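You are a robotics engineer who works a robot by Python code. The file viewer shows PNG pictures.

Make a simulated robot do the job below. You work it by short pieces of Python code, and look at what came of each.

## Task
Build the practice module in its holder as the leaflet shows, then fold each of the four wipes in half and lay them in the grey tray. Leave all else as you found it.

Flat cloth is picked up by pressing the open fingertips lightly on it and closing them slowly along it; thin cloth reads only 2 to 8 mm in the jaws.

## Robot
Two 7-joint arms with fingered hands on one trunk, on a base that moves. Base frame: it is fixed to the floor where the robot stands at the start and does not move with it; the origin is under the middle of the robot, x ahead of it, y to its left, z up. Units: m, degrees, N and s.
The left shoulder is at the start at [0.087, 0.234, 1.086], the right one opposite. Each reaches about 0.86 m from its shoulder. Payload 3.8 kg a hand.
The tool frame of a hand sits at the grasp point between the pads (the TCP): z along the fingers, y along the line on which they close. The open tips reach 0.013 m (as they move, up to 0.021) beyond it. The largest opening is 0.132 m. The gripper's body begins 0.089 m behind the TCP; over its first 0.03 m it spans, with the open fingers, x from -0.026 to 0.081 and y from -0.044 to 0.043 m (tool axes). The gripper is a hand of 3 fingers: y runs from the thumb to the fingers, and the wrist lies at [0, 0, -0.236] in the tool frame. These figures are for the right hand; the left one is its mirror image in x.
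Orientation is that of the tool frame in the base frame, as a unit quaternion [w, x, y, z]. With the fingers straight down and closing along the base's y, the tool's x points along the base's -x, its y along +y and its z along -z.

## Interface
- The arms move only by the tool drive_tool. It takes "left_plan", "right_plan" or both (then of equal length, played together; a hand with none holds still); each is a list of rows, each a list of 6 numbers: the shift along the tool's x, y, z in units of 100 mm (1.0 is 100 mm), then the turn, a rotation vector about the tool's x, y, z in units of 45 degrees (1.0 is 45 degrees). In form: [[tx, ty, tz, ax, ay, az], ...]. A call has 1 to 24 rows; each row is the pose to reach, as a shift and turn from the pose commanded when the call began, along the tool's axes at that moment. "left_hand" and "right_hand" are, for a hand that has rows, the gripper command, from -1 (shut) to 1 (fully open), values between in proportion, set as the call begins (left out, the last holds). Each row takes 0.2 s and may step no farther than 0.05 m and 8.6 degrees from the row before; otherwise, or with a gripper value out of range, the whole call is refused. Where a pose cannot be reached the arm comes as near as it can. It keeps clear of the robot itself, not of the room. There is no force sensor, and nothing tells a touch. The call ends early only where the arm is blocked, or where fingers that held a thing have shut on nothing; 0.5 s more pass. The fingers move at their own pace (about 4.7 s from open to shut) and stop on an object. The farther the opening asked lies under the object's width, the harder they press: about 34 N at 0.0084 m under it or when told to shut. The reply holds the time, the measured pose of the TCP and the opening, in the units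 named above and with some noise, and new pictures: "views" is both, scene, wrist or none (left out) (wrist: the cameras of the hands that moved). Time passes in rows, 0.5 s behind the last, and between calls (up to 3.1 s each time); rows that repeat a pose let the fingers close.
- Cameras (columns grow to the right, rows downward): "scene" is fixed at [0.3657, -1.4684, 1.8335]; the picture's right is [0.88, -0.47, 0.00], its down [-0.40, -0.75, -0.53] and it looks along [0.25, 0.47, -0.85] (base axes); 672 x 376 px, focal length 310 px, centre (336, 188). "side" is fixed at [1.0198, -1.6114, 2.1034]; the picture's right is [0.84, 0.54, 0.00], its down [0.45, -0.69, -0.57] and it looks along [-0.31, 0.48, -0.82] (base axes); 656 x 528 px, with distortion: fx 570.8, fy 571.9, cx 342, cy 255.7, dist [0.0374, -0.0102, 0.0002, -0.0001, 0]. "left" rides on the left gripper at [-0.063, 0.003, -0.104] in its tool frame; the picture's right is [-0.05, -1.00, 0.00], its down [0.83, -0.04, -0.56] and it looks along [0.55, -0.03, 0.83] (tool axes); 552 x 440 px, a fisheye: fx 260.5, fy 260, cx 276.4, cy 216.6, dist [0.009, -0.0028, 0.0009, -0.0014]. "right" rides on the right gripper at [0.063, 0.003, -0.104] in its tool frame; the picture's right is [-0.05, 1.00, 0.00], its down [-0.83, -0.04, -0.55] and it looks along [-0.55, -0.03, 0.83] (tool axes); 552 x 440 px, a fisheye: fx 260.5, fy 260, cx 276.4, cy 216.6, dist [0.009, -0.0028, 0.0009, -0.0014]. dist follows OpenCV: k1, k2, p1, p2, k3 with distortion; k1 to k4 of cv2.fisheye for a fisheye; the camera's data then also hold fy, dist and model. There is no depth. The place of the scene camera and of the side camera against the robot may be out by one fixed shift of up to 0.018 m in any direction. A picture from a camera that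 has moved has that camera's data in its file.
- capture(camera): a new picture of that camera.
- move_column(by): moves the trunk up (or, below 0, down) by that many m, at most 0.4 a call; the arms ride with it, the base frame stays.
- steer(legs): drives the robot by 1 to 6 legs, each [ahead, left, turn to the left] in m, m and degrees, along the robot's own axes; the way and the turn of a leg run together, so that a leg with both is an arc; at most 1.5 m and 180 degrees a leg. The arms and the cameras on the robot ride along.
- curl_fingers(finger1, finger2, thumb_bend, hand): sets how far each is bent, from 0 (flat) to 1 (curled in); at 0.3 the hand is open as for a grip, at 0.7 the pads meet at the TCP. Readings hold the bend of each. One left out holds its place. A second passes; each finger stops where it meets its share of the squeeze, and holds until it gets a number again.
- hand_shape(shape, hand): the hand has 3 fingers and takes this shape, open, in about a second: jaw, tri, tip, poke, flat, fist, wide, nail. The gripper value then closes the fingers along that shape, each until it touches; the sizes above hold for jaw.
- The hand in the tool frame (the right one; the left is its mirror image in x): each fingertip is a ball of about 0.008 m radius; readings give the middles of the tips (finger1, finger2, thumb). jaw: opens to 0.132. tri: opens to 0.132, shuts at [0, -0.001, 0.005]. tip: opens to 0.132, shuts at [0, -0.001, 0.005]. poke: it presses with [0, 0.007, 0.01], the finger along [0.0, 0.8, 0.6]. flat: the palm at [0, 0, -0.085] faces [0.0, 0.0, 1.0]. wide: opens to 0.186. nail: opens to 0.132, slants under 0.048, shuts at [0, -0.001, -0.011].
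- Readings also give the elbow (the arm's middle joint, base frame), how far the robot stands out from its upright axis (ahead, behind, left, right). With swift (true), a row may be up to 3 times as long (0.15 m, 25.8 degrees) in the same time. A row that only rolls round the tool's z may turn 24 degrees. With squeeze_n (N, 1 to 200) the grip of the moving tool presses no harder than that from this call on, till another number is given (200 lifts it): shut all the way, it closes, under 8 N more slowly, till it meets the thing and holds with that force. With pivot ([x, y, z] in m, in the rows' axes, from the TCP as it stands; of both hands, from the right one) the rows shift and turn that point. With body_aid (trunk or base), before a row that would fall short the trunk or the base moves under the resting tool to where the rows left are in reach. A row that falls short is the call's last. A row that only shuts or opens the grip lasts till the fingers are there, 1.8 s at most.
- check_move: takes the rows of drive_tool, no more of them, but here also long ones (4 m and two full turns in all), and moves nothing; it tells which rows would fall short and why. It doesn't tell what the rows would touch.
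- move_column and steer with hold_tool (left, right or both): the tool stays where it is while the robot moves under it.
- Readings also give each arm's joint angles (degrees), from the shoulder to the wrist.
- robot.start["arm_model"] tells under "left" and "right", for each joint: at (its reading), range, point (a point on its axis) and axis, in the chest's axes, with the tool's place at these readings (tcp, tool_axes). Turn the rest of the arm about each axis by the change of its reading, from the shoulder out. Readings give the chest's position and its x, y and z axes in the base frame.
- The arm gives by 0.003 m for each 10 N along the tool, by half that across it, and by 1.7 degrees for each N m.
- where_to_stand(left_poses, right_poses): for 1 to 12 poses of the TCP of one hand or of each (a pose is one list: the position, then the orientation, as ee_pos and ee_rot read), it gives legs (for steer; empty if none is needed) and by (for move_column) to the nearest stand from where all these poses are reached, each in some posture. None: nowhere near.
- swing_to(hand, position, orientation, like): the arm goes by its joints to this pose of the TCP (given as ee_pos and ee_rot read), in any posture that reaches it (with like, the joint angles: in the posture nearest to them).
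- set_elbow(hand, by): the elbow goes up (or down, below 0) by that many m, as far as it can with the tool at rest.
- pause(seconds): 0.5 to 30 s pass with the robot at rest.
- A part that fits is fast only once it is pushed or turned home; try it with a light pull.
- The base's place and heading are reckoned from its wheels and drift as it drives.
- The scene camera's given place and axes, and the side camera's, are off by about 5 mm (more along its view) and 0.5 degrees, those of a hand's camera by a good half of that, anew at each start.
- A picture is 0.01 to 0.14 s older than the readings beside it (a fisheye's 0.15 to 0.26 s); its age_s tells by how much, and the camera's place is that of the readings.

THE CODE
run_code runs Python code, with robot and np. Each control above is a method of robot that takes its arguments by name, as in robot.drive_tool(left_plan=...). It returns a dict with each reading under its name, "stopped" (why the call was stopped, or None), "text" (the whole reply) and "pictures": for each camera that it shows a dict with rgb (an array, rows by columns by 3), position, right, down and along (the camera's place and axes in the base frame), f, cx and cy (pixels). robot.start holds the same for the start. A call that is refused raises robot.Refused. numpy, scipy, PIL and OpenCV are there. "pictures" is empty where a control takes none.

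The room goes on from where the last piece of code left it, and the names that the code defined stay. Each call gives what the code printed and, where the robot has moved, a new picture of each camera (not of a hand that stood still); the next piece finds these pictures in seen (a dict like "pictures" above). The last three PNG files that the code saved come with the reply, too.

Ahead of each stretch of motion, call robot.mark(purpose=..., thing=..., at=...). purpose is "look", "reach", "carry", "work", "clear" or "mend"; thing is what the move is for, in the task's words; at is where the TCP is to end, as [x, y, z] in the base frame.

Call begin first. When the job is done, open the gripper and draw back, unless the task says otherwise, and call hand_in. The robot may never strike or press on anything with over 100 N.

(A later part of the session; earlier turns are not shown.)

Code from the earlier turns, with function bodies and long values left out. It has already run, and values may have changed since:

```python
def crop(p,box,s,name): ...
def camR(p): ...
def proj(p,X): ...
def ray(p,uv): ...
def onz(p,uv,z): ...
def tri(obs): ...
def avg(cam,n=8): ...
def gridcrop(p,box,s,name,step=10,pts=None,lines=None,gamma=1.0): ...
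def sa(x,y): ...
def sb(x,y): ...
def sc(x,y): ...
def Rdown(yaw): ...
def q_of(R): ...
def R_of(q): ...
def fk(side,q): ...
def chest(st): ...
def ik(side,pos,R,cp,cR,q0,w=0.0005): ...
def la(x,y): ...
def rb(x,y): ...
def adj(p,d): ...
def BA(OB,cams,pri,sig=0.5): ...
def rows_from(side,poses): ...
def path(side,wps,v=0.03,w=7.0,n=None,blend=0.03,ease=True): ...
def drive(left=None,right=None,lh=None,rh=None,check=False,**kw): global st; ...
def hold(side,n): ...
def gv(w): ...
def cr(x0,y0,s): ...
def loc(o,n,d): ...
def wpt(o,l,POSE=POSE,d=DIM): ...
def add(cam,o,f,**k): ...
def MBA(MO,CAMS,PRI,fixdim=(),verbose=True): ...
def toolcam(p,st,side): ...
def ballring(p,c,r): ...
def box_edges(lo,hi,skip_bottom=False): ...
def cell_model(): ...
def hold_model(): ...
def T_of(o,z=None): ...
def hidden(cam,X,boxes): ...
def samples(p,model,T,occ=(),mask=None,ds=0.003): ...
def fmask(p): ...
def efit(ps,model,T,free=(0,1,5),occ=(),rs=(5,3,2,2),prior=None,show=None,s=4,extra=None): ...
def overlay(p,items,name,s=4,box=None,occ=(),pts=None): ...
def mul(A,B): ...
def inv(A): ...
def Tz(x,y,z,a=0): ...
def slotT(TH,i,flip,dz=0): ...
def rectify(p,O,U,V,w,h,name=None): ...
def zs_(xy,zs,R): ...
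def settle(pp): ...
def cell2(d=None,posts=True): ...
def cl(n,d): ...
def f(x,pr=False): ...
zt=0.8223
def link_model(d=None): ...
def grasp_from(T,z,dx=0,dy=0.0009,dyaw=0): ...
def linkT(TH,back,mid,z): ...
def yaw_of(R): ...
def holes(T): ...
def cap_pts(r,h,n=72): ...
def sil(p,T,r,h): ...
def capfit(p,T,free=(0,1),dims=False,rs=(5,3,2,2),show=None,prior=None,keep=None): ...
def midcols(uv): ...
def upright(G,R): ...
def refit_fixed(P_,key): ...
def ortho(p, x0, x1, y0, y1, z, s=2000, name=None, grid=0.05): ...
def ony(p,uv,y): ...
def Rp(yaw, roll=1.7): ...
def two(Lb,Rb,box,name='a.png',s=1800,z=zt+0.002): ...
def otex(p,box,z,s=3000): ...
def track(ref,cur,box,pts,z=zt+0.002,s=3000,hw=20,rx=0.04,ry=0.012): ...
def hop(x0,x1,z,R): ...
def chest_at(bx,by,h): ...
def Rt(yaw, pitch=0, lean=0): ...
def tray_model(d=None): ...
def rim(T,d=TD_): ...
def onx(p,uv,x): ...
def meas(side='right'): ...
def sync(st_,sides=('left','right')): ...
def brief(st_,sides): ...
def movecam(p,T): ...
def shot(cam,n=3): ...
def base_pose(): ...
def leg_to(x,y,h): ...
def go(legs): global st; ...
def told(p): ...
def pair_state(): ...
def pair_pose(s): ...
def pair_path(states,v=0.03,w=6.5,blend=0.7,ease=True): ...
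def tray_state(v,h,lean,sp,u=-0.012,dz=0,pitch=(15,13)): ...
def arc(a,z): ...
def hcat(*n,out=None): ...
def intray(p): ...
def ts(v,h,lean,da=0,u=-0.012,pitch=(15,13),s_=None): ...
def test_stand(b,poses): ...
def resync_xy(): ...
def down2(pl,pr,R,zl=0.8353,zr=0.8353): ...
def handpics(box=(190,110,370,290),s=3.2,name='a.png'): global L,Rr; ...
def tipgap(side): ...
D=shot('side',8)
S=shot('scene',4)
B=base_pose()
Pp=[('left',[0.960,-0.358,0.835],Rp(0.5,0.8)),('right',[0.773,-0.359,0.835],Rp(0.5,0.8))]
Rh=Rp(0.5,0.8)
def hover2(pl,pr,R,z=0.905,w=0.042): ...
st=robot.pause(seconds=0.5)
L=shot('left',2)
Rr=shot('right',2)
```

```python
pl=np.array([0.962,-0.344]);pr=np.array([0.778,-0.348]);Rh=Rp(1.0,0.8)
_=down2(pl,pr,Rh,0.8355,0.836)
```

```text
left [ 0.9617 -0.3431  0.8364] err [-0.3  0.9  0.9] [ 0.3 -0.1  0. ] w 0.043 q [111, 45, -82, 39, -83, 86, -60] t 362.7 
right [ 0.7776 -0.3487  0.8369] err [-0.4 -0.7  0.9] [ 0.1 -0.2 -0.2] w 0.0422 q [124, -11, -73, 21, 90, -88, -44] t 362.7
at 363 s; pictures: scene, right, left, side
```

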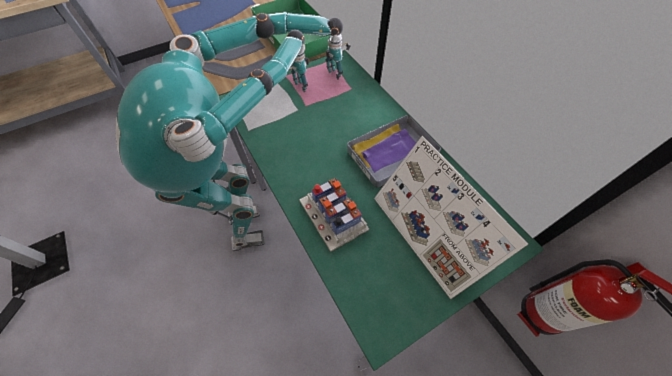

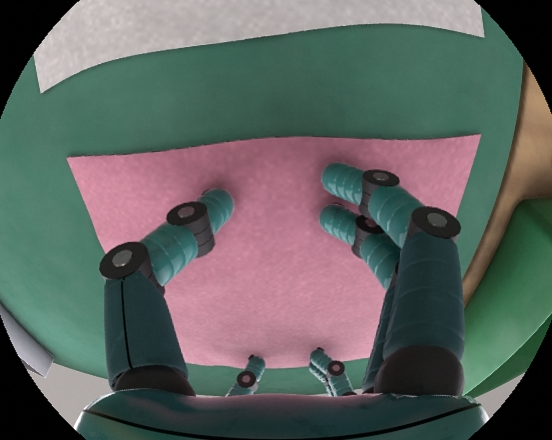

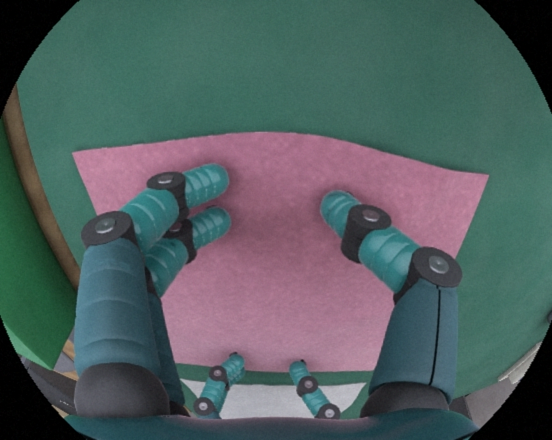

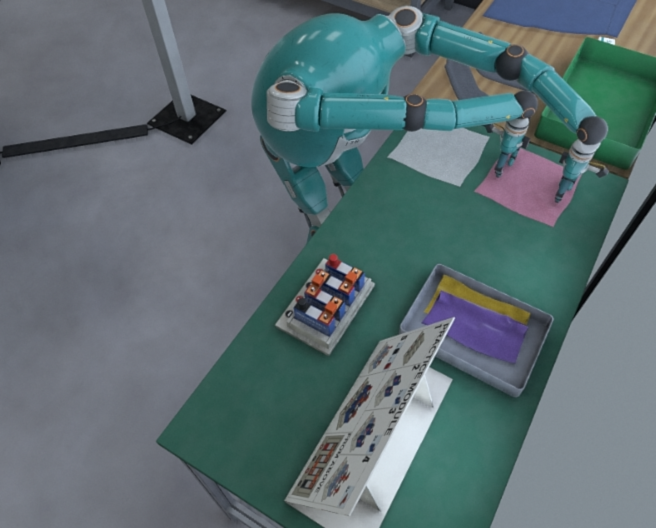

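```python
robot.mark(purpose='work',thing='pink wipe: pinch the midline and lift it so it folds in half',at=told([0.778,-0.348,1.02]))
drive(left=zs_(pl,[0.8352]*9,Rh),right=zs_(pr,[0.8357]*9,Rh),lh=-1,rh=-1,squeeze_n=8)
handpics()
print(tipgap('left'),tipgap('right'));print(st['left_fingertips'],st['right_fingertips'],st['left_bend'],st['right_bend'])
two(L,Rr,(0.70,1.03,-0.52,-0.19),'b.png',s=1800)
```

```text
left [ 0.9617 -0.3421  0.8371] err [-0.3  1.9  1.9] [ 0.3 -0.1  0.1] w 0.0 q [111, 46, -82, 39, -83, 86, -60] t 367.3 
right [ 0.7778 -0.3488  0.8353] err [-0.2 -0.8 -0.4] [ 0.  -0.2 -0.2] w 0.0076 q [124, -11, -73, 20, 90, -88, -45] t 367.3 
(array([14.5, 15.4]), array([7.6, 9.5])) (array([22.6, 14.5]), array([19.5,  7.8]))
[[-0.0119, -0.0008, 0.0057], [0.0118, 0.0011, 0.0044], [-0.0001, -0.0084, 0.0022]] [[0.0121, 0.0071, 0.0024], [-0.0115, -0.0046, 0.0035], [0.0006, -0.0124, 0.0017]] [0.73, 0.73, 0.68] [0.71, 0.75, 0.65]
at 367 s; pictures: scene, right, left, side, a.png, b.png
```

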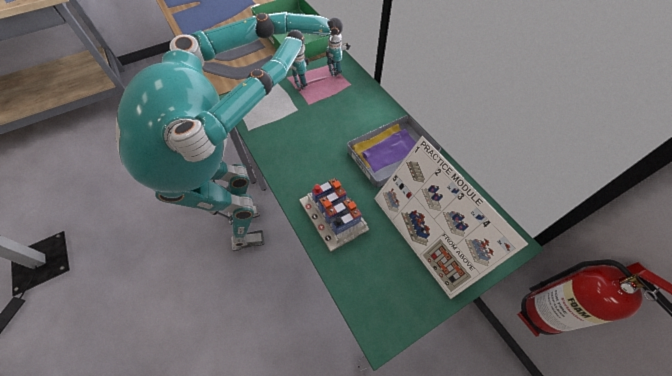

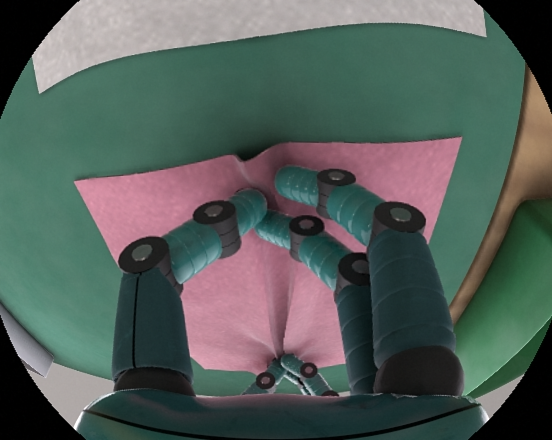

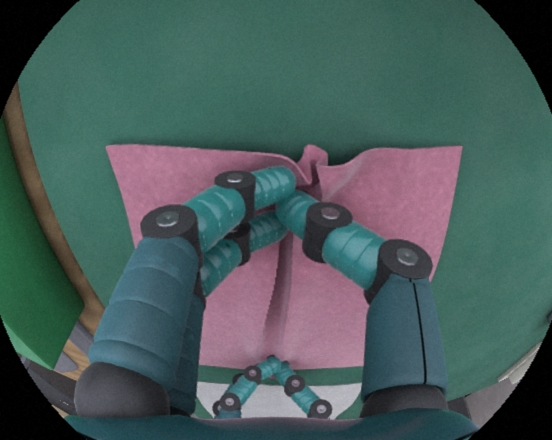

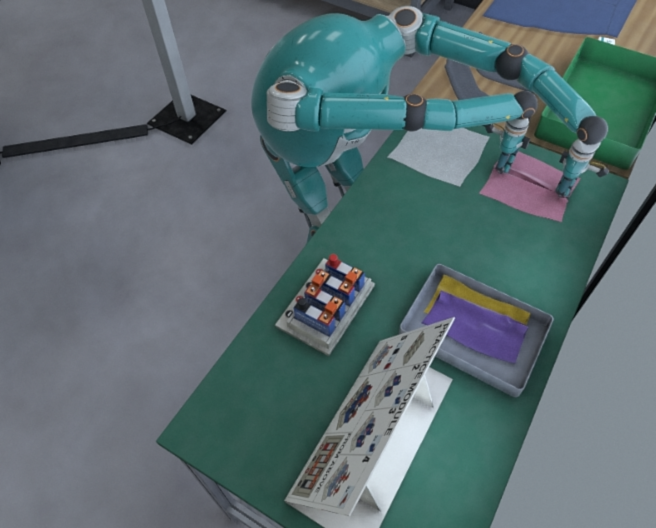

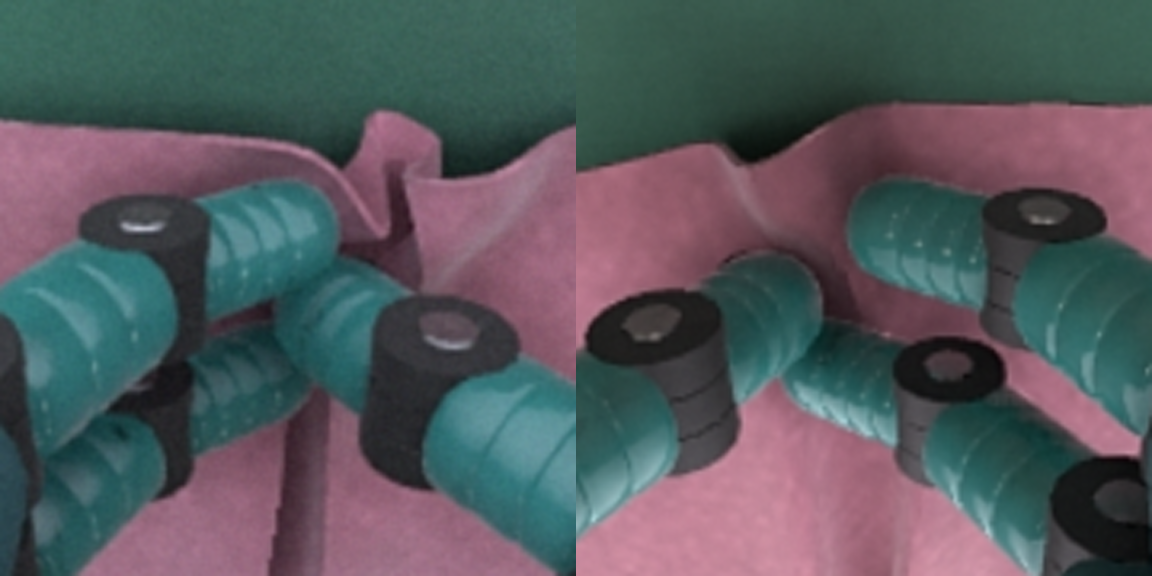

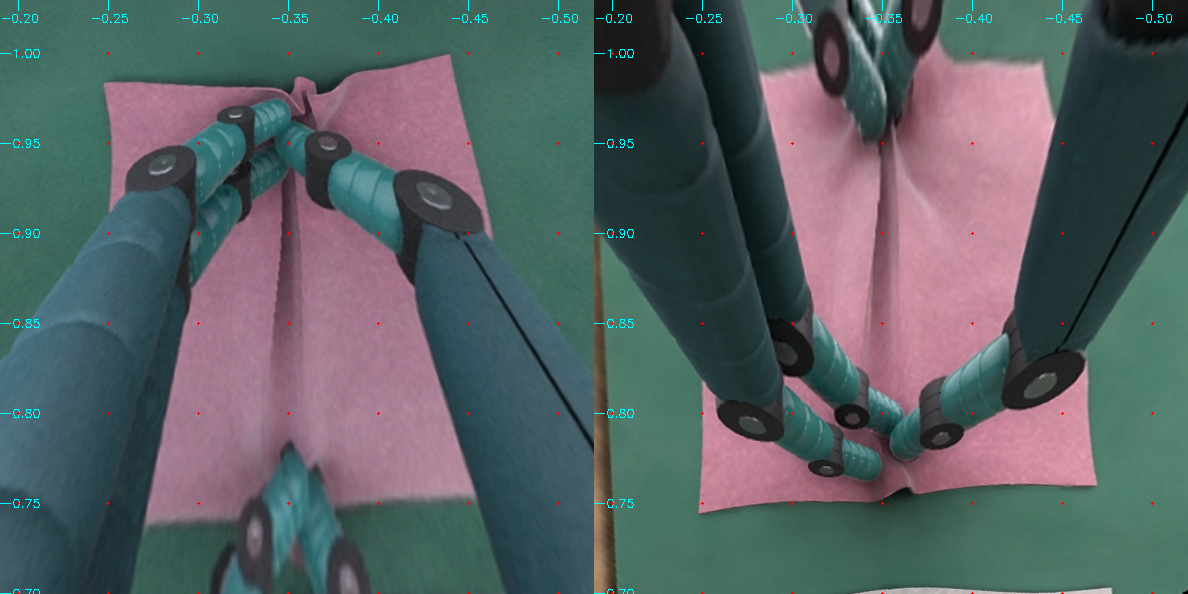

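```python
robot.mark(purpose='mend',thing='pink wipe: regrip the near end of its midline',at=told([0.780,-0.358,0.835]))
Rr1=Rp(1.0,1.25);pr2=np.array([0.780,-0.3575])
b=[(np.r_[pr,0.842],Rh),(np.r_[pr,0.848],Rh),(np.r_[(pr+pr2)/2,0.851],Rr1),(np.r_[pr2,0.851],Rr1),(np.r_[pr2,0.848],Rr1)]+zs_(pr2,[0.842,0.837,0.8347],Rr1)
drive(right=b,rh=gv(0.032))
st=robot.pause(seconds=0.5)
handpics((130,90,430,300),2.0)
two(L,Rr,(0.70,1.03,-0.52,-0.19),'b.png',s=1800)
```

```text
right [ 0.7796 -0.3589  0.8368] err [-0.4 -1.4  2.1] [-0.2 -0.2 -0.2] w 0.0325 q [123, -8, -73, 27, 89, -88, -42] t 369.3
at 370 s; pictures: scene, right, side, a.png, b.png
```

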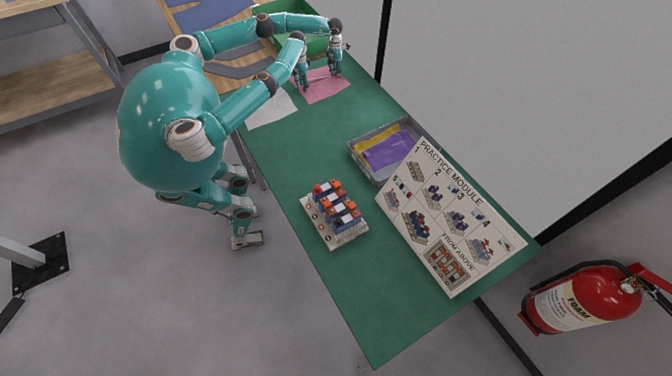

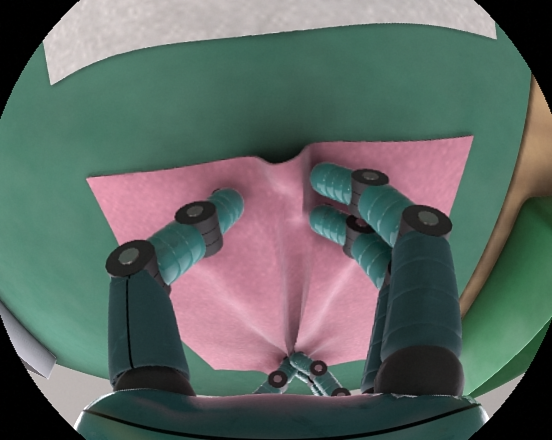

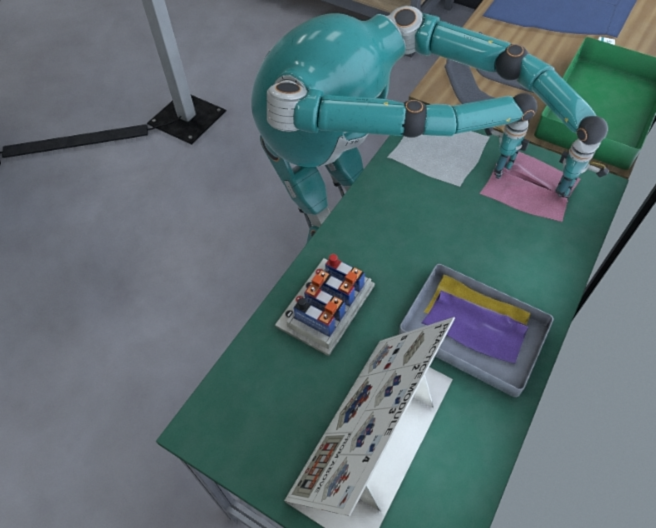

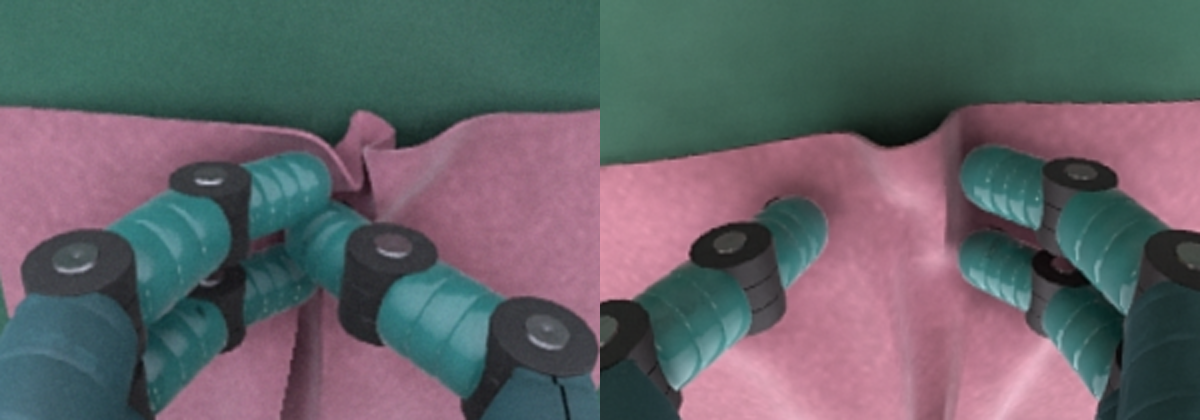

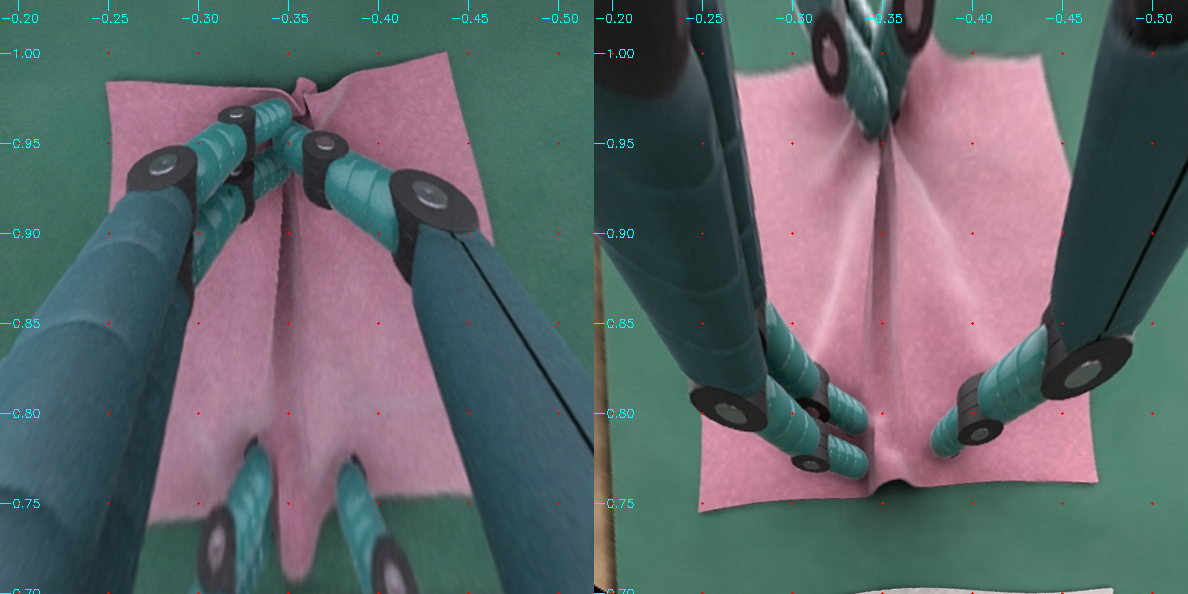

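```python
drive(right=zs_(pr2,[0.835]*7,Rr1),rh=-1,squeeze_n=8)
print(tipgap('left'),tipgap('right'));print(st['right_fingertips'],st['right_bend'])
handpics((170,110,390,290),2.7,'c.png')
g=tipgap('right')[0]
if 14.0<g.min() and g.min()<21:
    robot.mark(purpose='work',thing='pink wipe: lift by the midline so it folds in half',at=told([0.78,-0.357,1.02]))
    s0=pair_state();s1=s0.copy();s1[2]+=0.035;s1[4]-=0.003
    drive(**pair_path([s1],v=0.009))
    st=robot.pause(seconds=0.5)
    handpics((170,110,390,290),2.7)
    print(tipgap('left'),tipgap('right'));print(st['left_fingertips'],st['right_fingertips'],st['left_bend'],st['right_bend'])
```

```text
right [ 0.7798 -0.3598  0.836 ] err [-0.2 -2.3  1. ] [-0.3 -0.1 -0.2] w 0.0061 q [123, -8, -73, 27, 89, -88, -42] t 373.3 
(array([14.8, 15.8]), array([8.2, 9.3])) (array([22.4, 17.1]), array([19.3, 11.6]))
[[0.0115, 0.0047, 0.0033], [-0.0123, -0.003, 0.0038], [0.0002, -0.0146, 0.0027]] [0.72, 0.74, 0.65]
left [ 0.9604 -0.3435  0.8703] err [-0.1  0.6  0.1] [ 0.5 -0.   0. ] w 0.0 q [114, 46, -82, 40, -83, 90, -60] t 375.0 
right [ 0.7811 -0.3582  0.8695] err [-0.4 -0.8 -0.5] [-0.1 -0.  -0.2] w 0.0055 q [126, -7, -70, 25, 89, -91, -43] t 375.0 
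(array([17.9, 16.5]), array([12.4, 12.2])) (array([22.1, 17.2]), array([19.1, 11.4]))
[[-0.0121, 0.0022, 0.0038], [0.0116, 0.002, 0.0042], [0.0007, -0.0102, 0.0019]] [[0.0115, 0.0047, 0.0033], [-0.0123, -0.003, 0.0038], [0.0005, -0.0144, 0.002]] [0.72, 0.72, 0.69] [0.72, 0.74, 0.65]
at 376 s; pictures: scene, right, left, side, c.png, a.png
```

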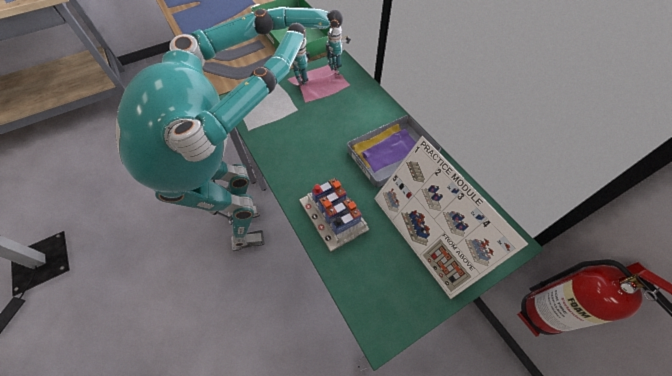

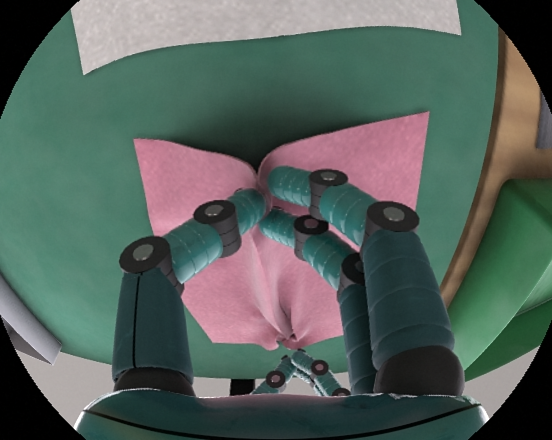

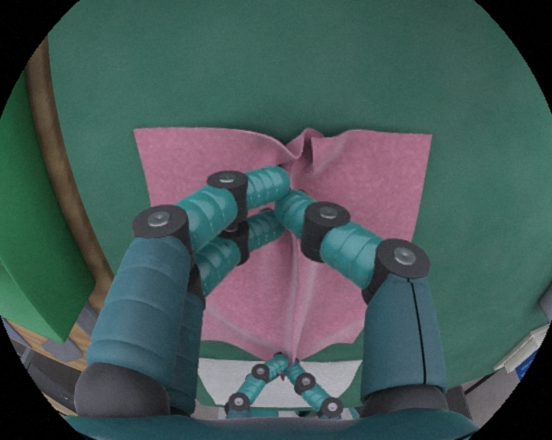

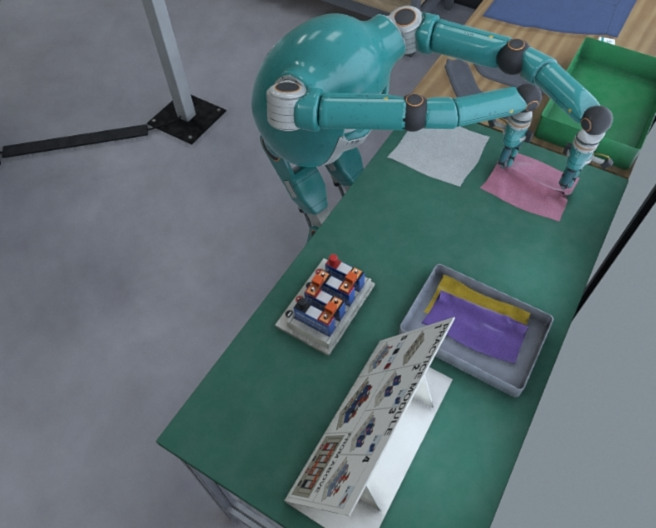

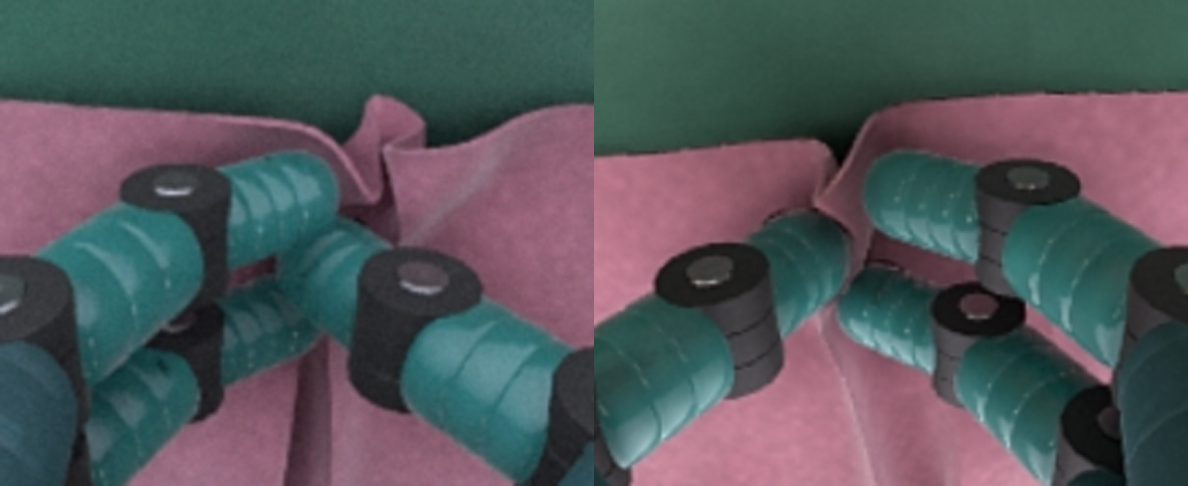

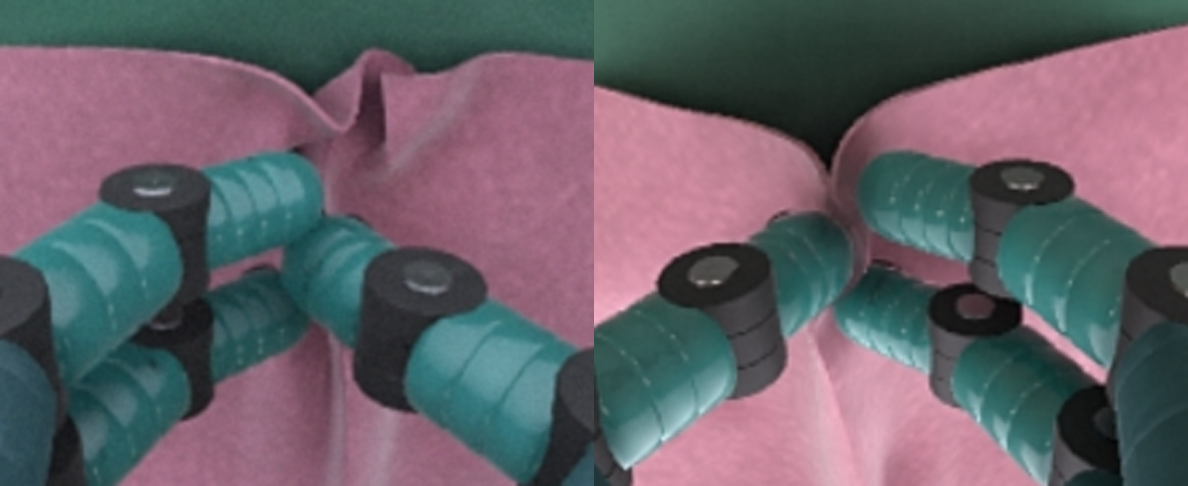

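```python
L=shot('left',3);Rr=shot('right',3)
ortho(L,0.90,1.02,-0.47,-0.22,zt+0.002,4400,'a.png',0.02)
gridcrop(Rr,(230,300,350,370),9,'b.png',10)
for uv in [(135,128),(433,135)]: print(np.round(onz(L,uv,zt+0.002),4))
```

```text
[ 0.983  -0.2501  0.8243]
[ 0.9942 -0.4421  0.8243]
at 376 s; pictures: a.png, b.png
```

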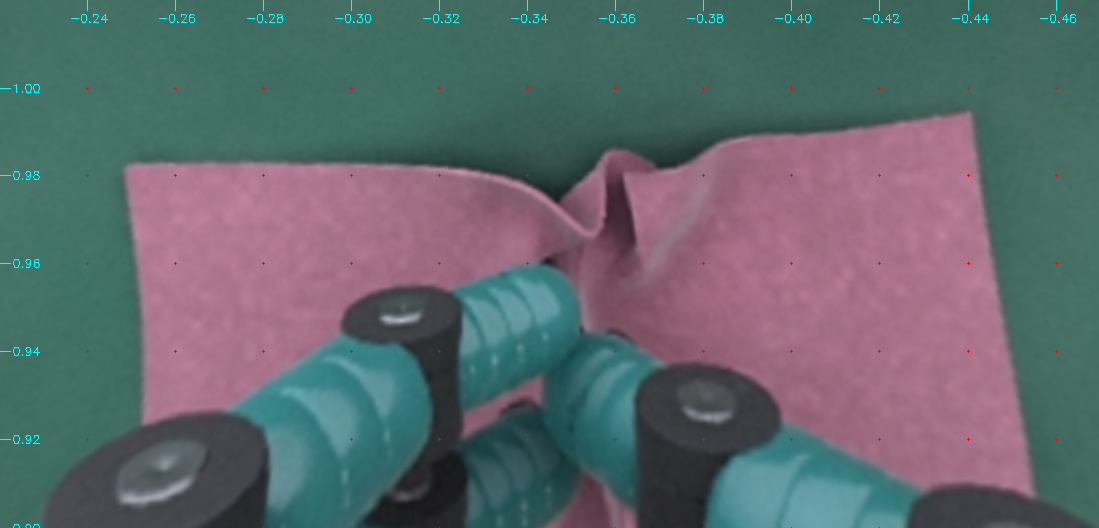

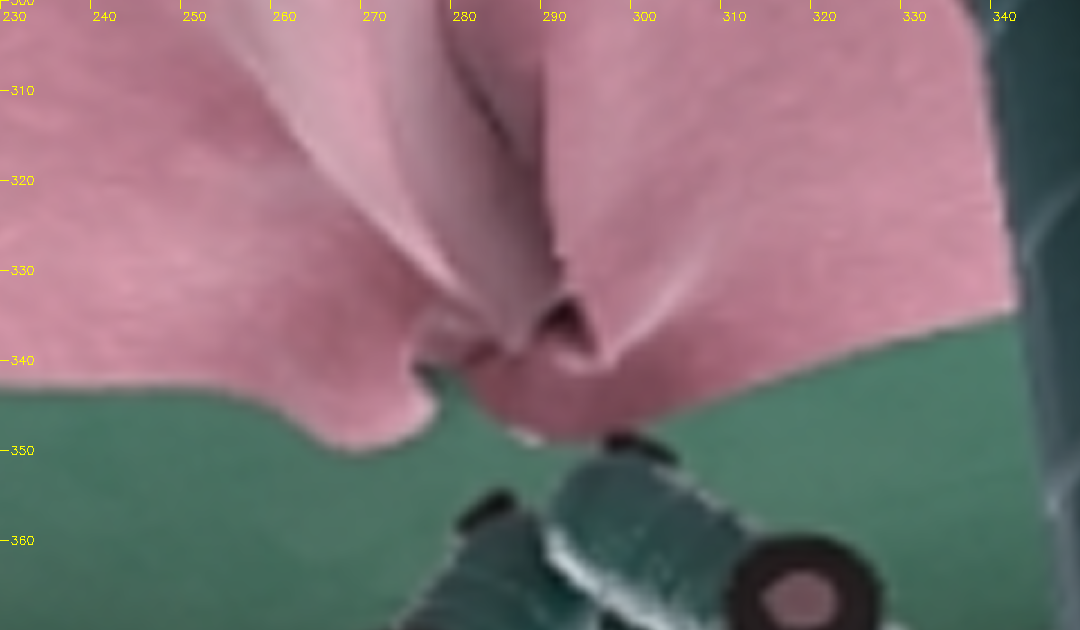

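```python
robot.mark(purpose='mend',thing='pink wipe: regrip the far end of its midline',at=told([0.957,-0.352,0.836]))
pl2=np.array([0.957,-0.3525]);Rl1=Rp(1.5,0.8)
a=[(np.r_[0.959,-0.347,0.871],Rl1),(np.r_[0.958,-0.351,0.870],Rl1),(np.r_[pl2,0.867],Rl1),(np.r_[pl2,0.862],Rl1)]+zs_(pl2,[0.855,0.847,0.841,0.8375,0.8362],Rl1)
drive(left=a,lh=gv(0.033))
st=robot.pause(seconds=0.5)
L=shot('left',2);Rr=shot('right',2)
gridcrop(L,(180,110,380,290),5,'a.png',10)
gridcrop(Rr,(230,300,350,380),9,'b.png',10)
```

```text
left [ 0.957  -0.3516  0.837 ] err [0.  0.9 0.8] [ 0.3 -0.1 -0. ] w 0.0334 q [111, 46, -82, 41, -83, 86, -57] t 377.7
at 378 s; pictures: scene, left, side, a.png, b.png
```

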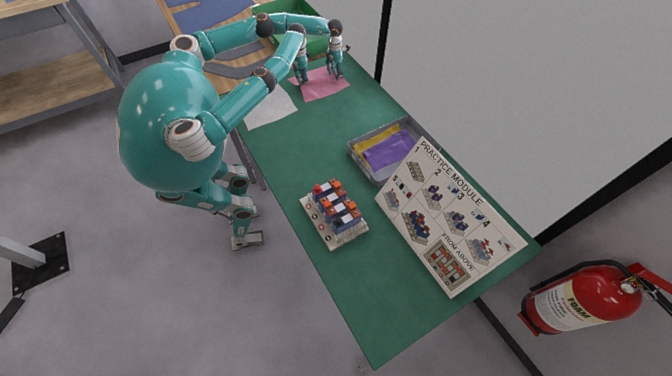

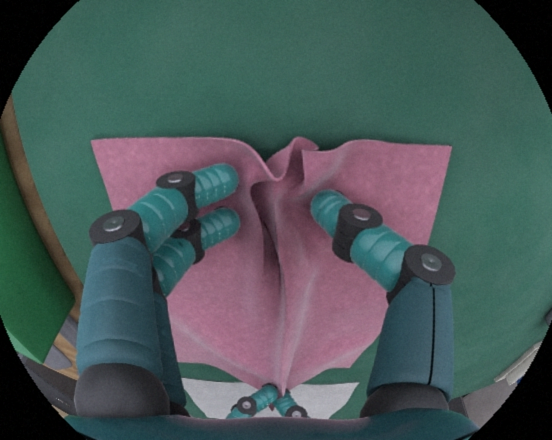

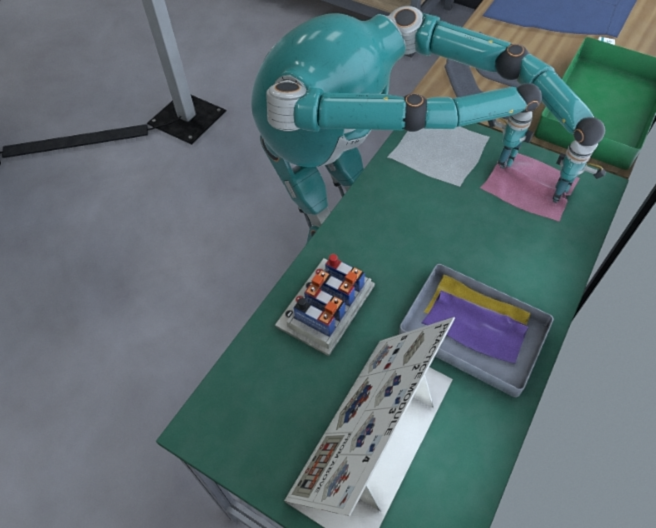

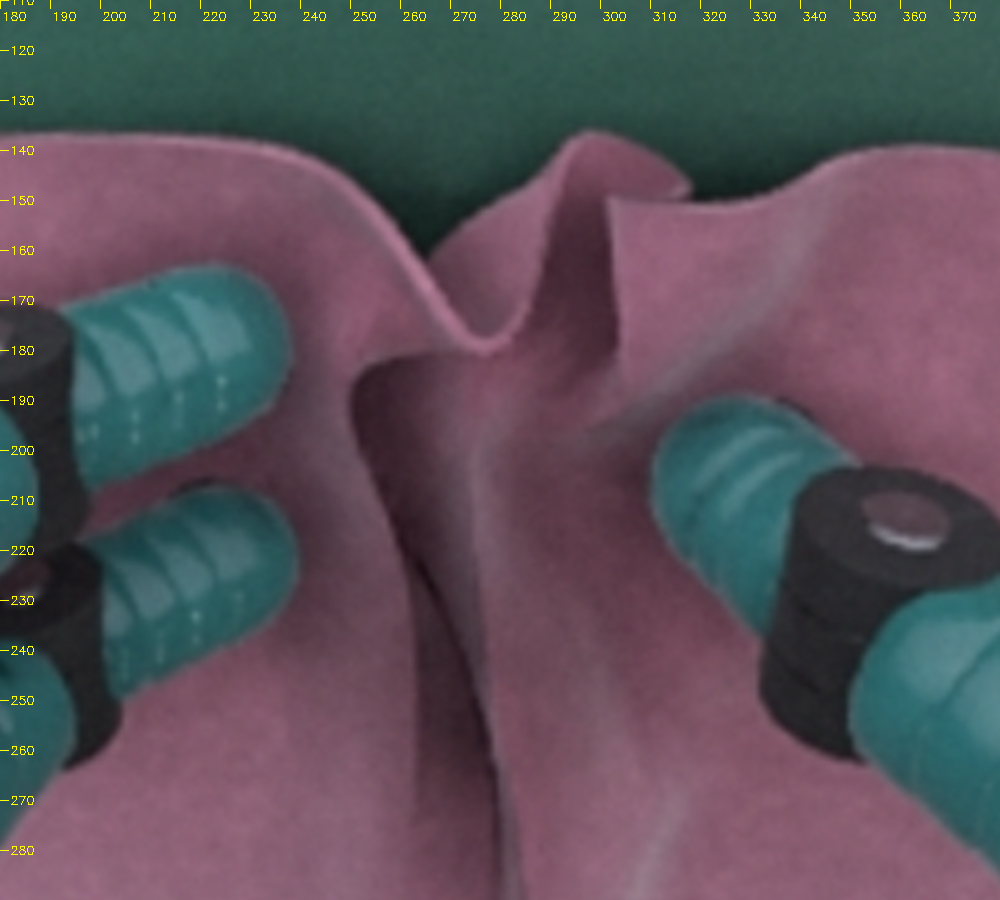

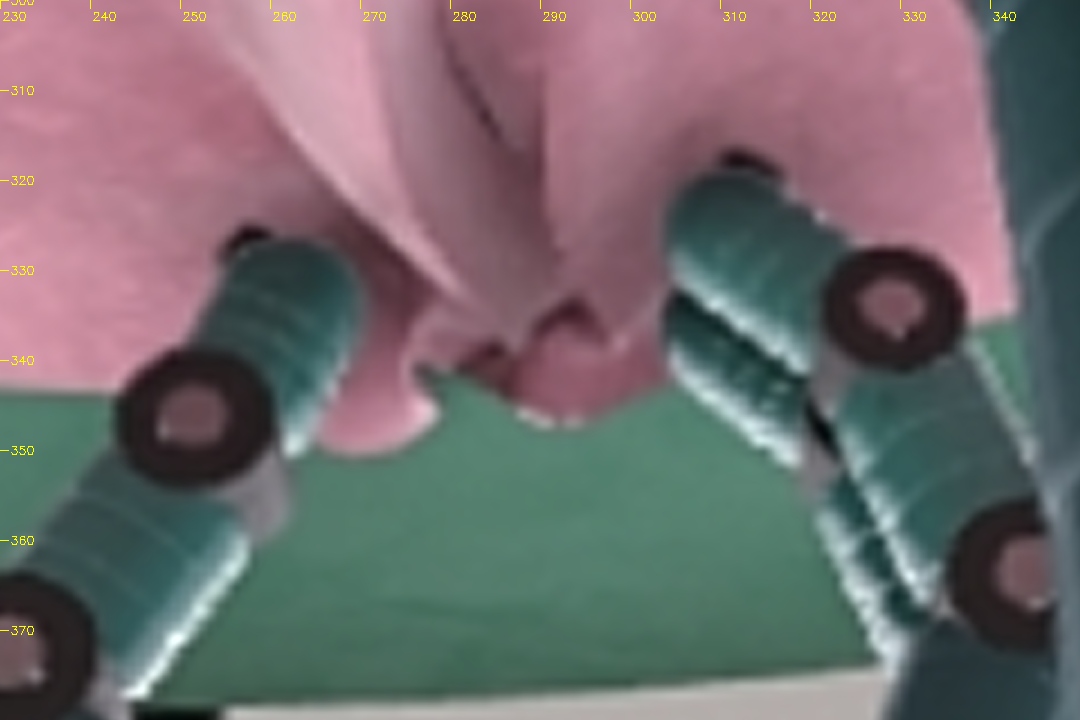

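```python
drive(left=zs_(pl2,[0.836]*7,Rl1),lh=-1,squeeze_n=8)
print(tipgap('left'),st['left_fingertips'],st['left_bend'])
L=shot('left',1);gridcrop(L,(180,110,380,290),5,'c.png',10)
robot.mark(purpose='work',thing='pink wipe: lift by the midline so it folds in half',at=told([0.957,-0.352,1.02]))
drive(left=path('left',[(np.r_[pl2+[-0.001,0],0.872],Rl1)],v=0.009))
st=robot.pause(seconds=0.5)
handpics((170,110,390,370),2.7)
print(tipgap('left'),tipgap('right'));print(st['left_fingertips'],st['left_bend'])
```

```text
left [ 0.9567 -0.3519  0.8372] err [-0.3  0.6  1.2] [ 0.3 -0.1 -0. ] w 0.0 q [111, 46, -82, 42, -83, 86, -57] t 381.6 
(array([20.2, 21.4]), array([16.3, 17.4])) [[-0.0121, 0.003, 0.0051], [0.0121, 0.0041, 0.0052], [-0.0003, -0.0133, 0.004]] [0.72, 0.71, 0.68]
left [ 0.9562 -0.3515  0.8714] err [ 0.2  1.  -0.6] [ 0.5 -0.1 -0. ] w 0.0 q [114, 47, -82, 42, -83, 90, -57] t 383.1 
(array([19.2, 20.1]), array([15.2, 15.3])) (array([22.1, 17.2]), array([19.1, 11.4]))
[[-0.0121, 0.003, 0.0051], [0.0126, 0.0031, 0.0051], [-0.0004, -0.0122, 0.0037]] [0.72, 0.72, 0.68]
at 384 s; pictures: scene, left, side, c.png, a.png
```

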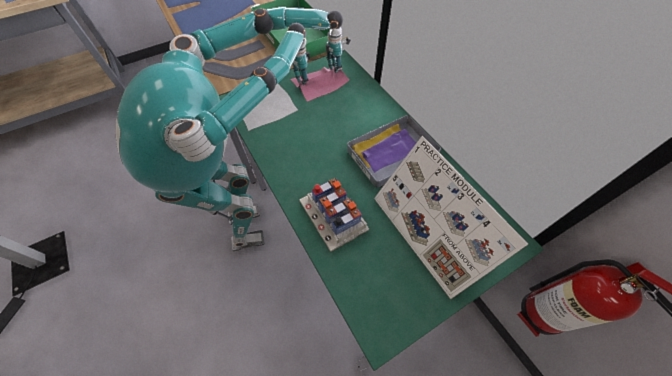

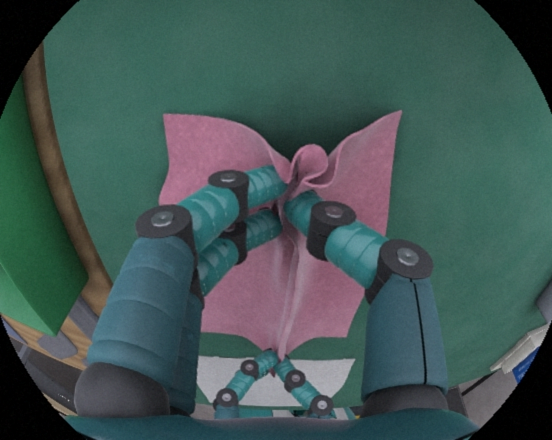

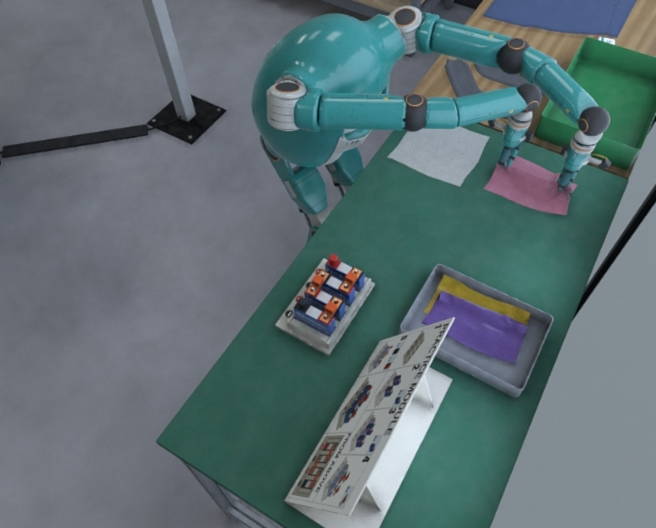

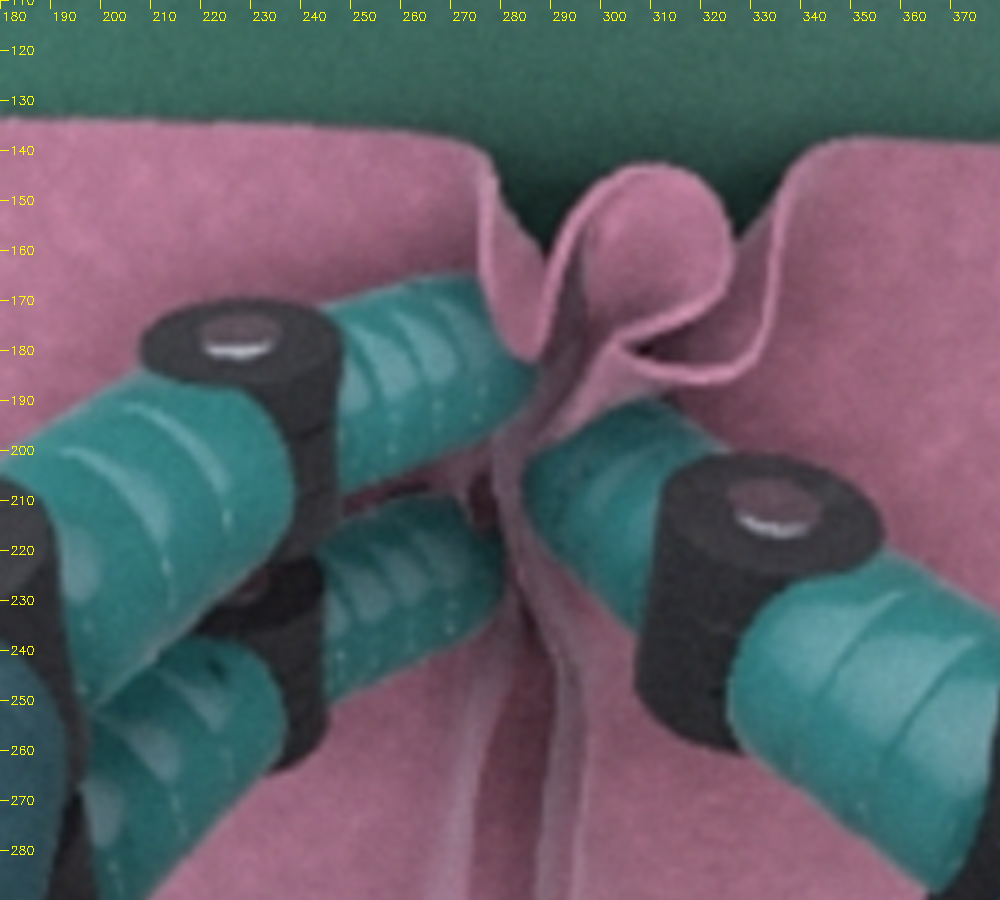

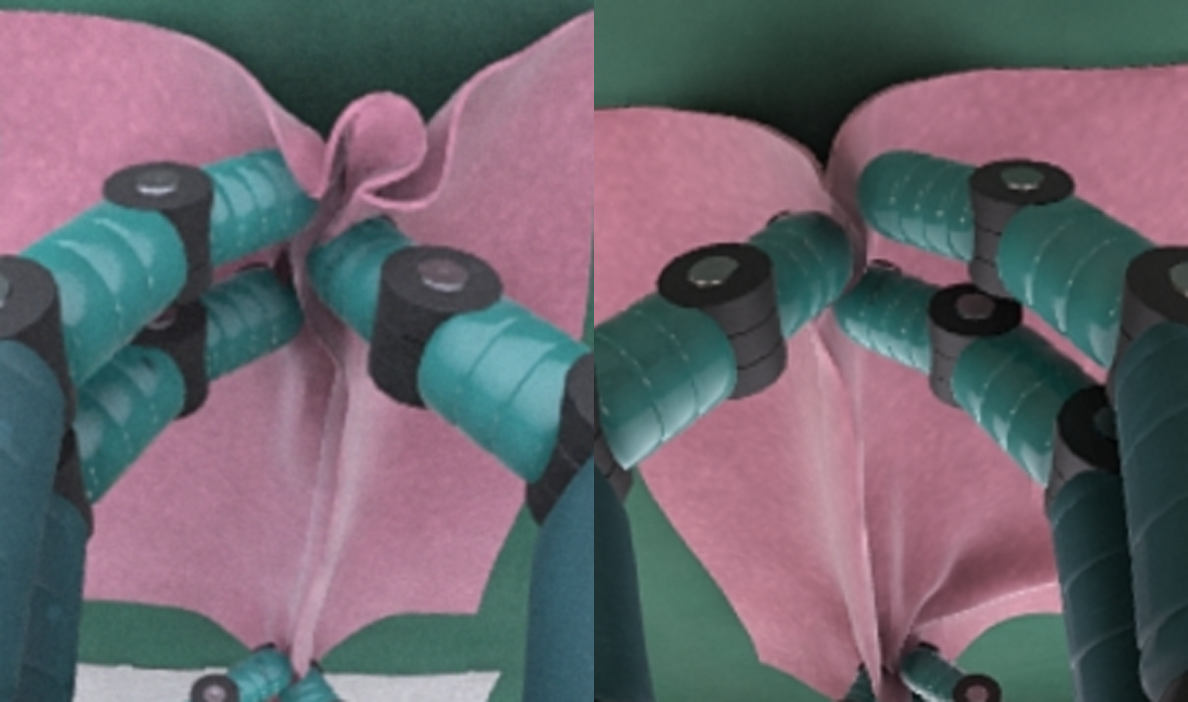

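```python
s0=pair_state();print(np.round(s0,3));sp=s0[4]-0.002
s1=np.r_[s0[0],s0[1]-0.005,0.96,2.5,sp,0,2.5,2,0,2.5,2,0]
s2=np.r_[s0[0]+0.005,s0[1]-0.035,1.025,3,sp,0,3,7,3,3,6,3]
PP=pair_path([s1,s2],v=0.018);drive(**PP,check=True)
drive(**PP)
st=robot.pause(seconds=0.5)
print(tipgap('left'),tipgap('right'))
handpics((170,60,390,280),2.7)
D=shot('side',1);gridcrop(D,(470,110,610,230),7,'b.png',20)
```

```text
[ 0.869 -0.355  0.871  1.605  0.175  0.002  1.5   -0.    -0.8    1.
 -0.    -1.25 ]
every row is in reach
left fingertips at the last pose, as now bent (base frame): [[0.975, -0.381, 1.021], [0.952, -0.381, 1.018], [0.964, -0.395, 1.021]]
right fingertips at the last pose, as now bent (base frame): [[0.778, -0.39, 1.019], [0.802, -0.395, 1.021], [0.79, -0.407, 1.023]]
left [ 0.9597 -0.3856  1.0239] err [-0.2 -0.2 -1.1] [ 0.2  0.2 -0.1] w 0.0 q [128, 47, -79, 39, -83, 97, -54] t 386.2 
right [ 0.7865 -0.3954  1.0242] err [-1.1 -0.9 -0.8] [-0.1  0.1  0. ] w 0.0032 q [140, 2, -69, 32, 93, -102, -44] t 386.2 
(array([19.2, 20.1]), array([15.2, 15.3])) (array([19.8, 16.4]), array([16. , 10.8]))
at 387 s; pictures: scene, right, left, side, a.png, b.png
```

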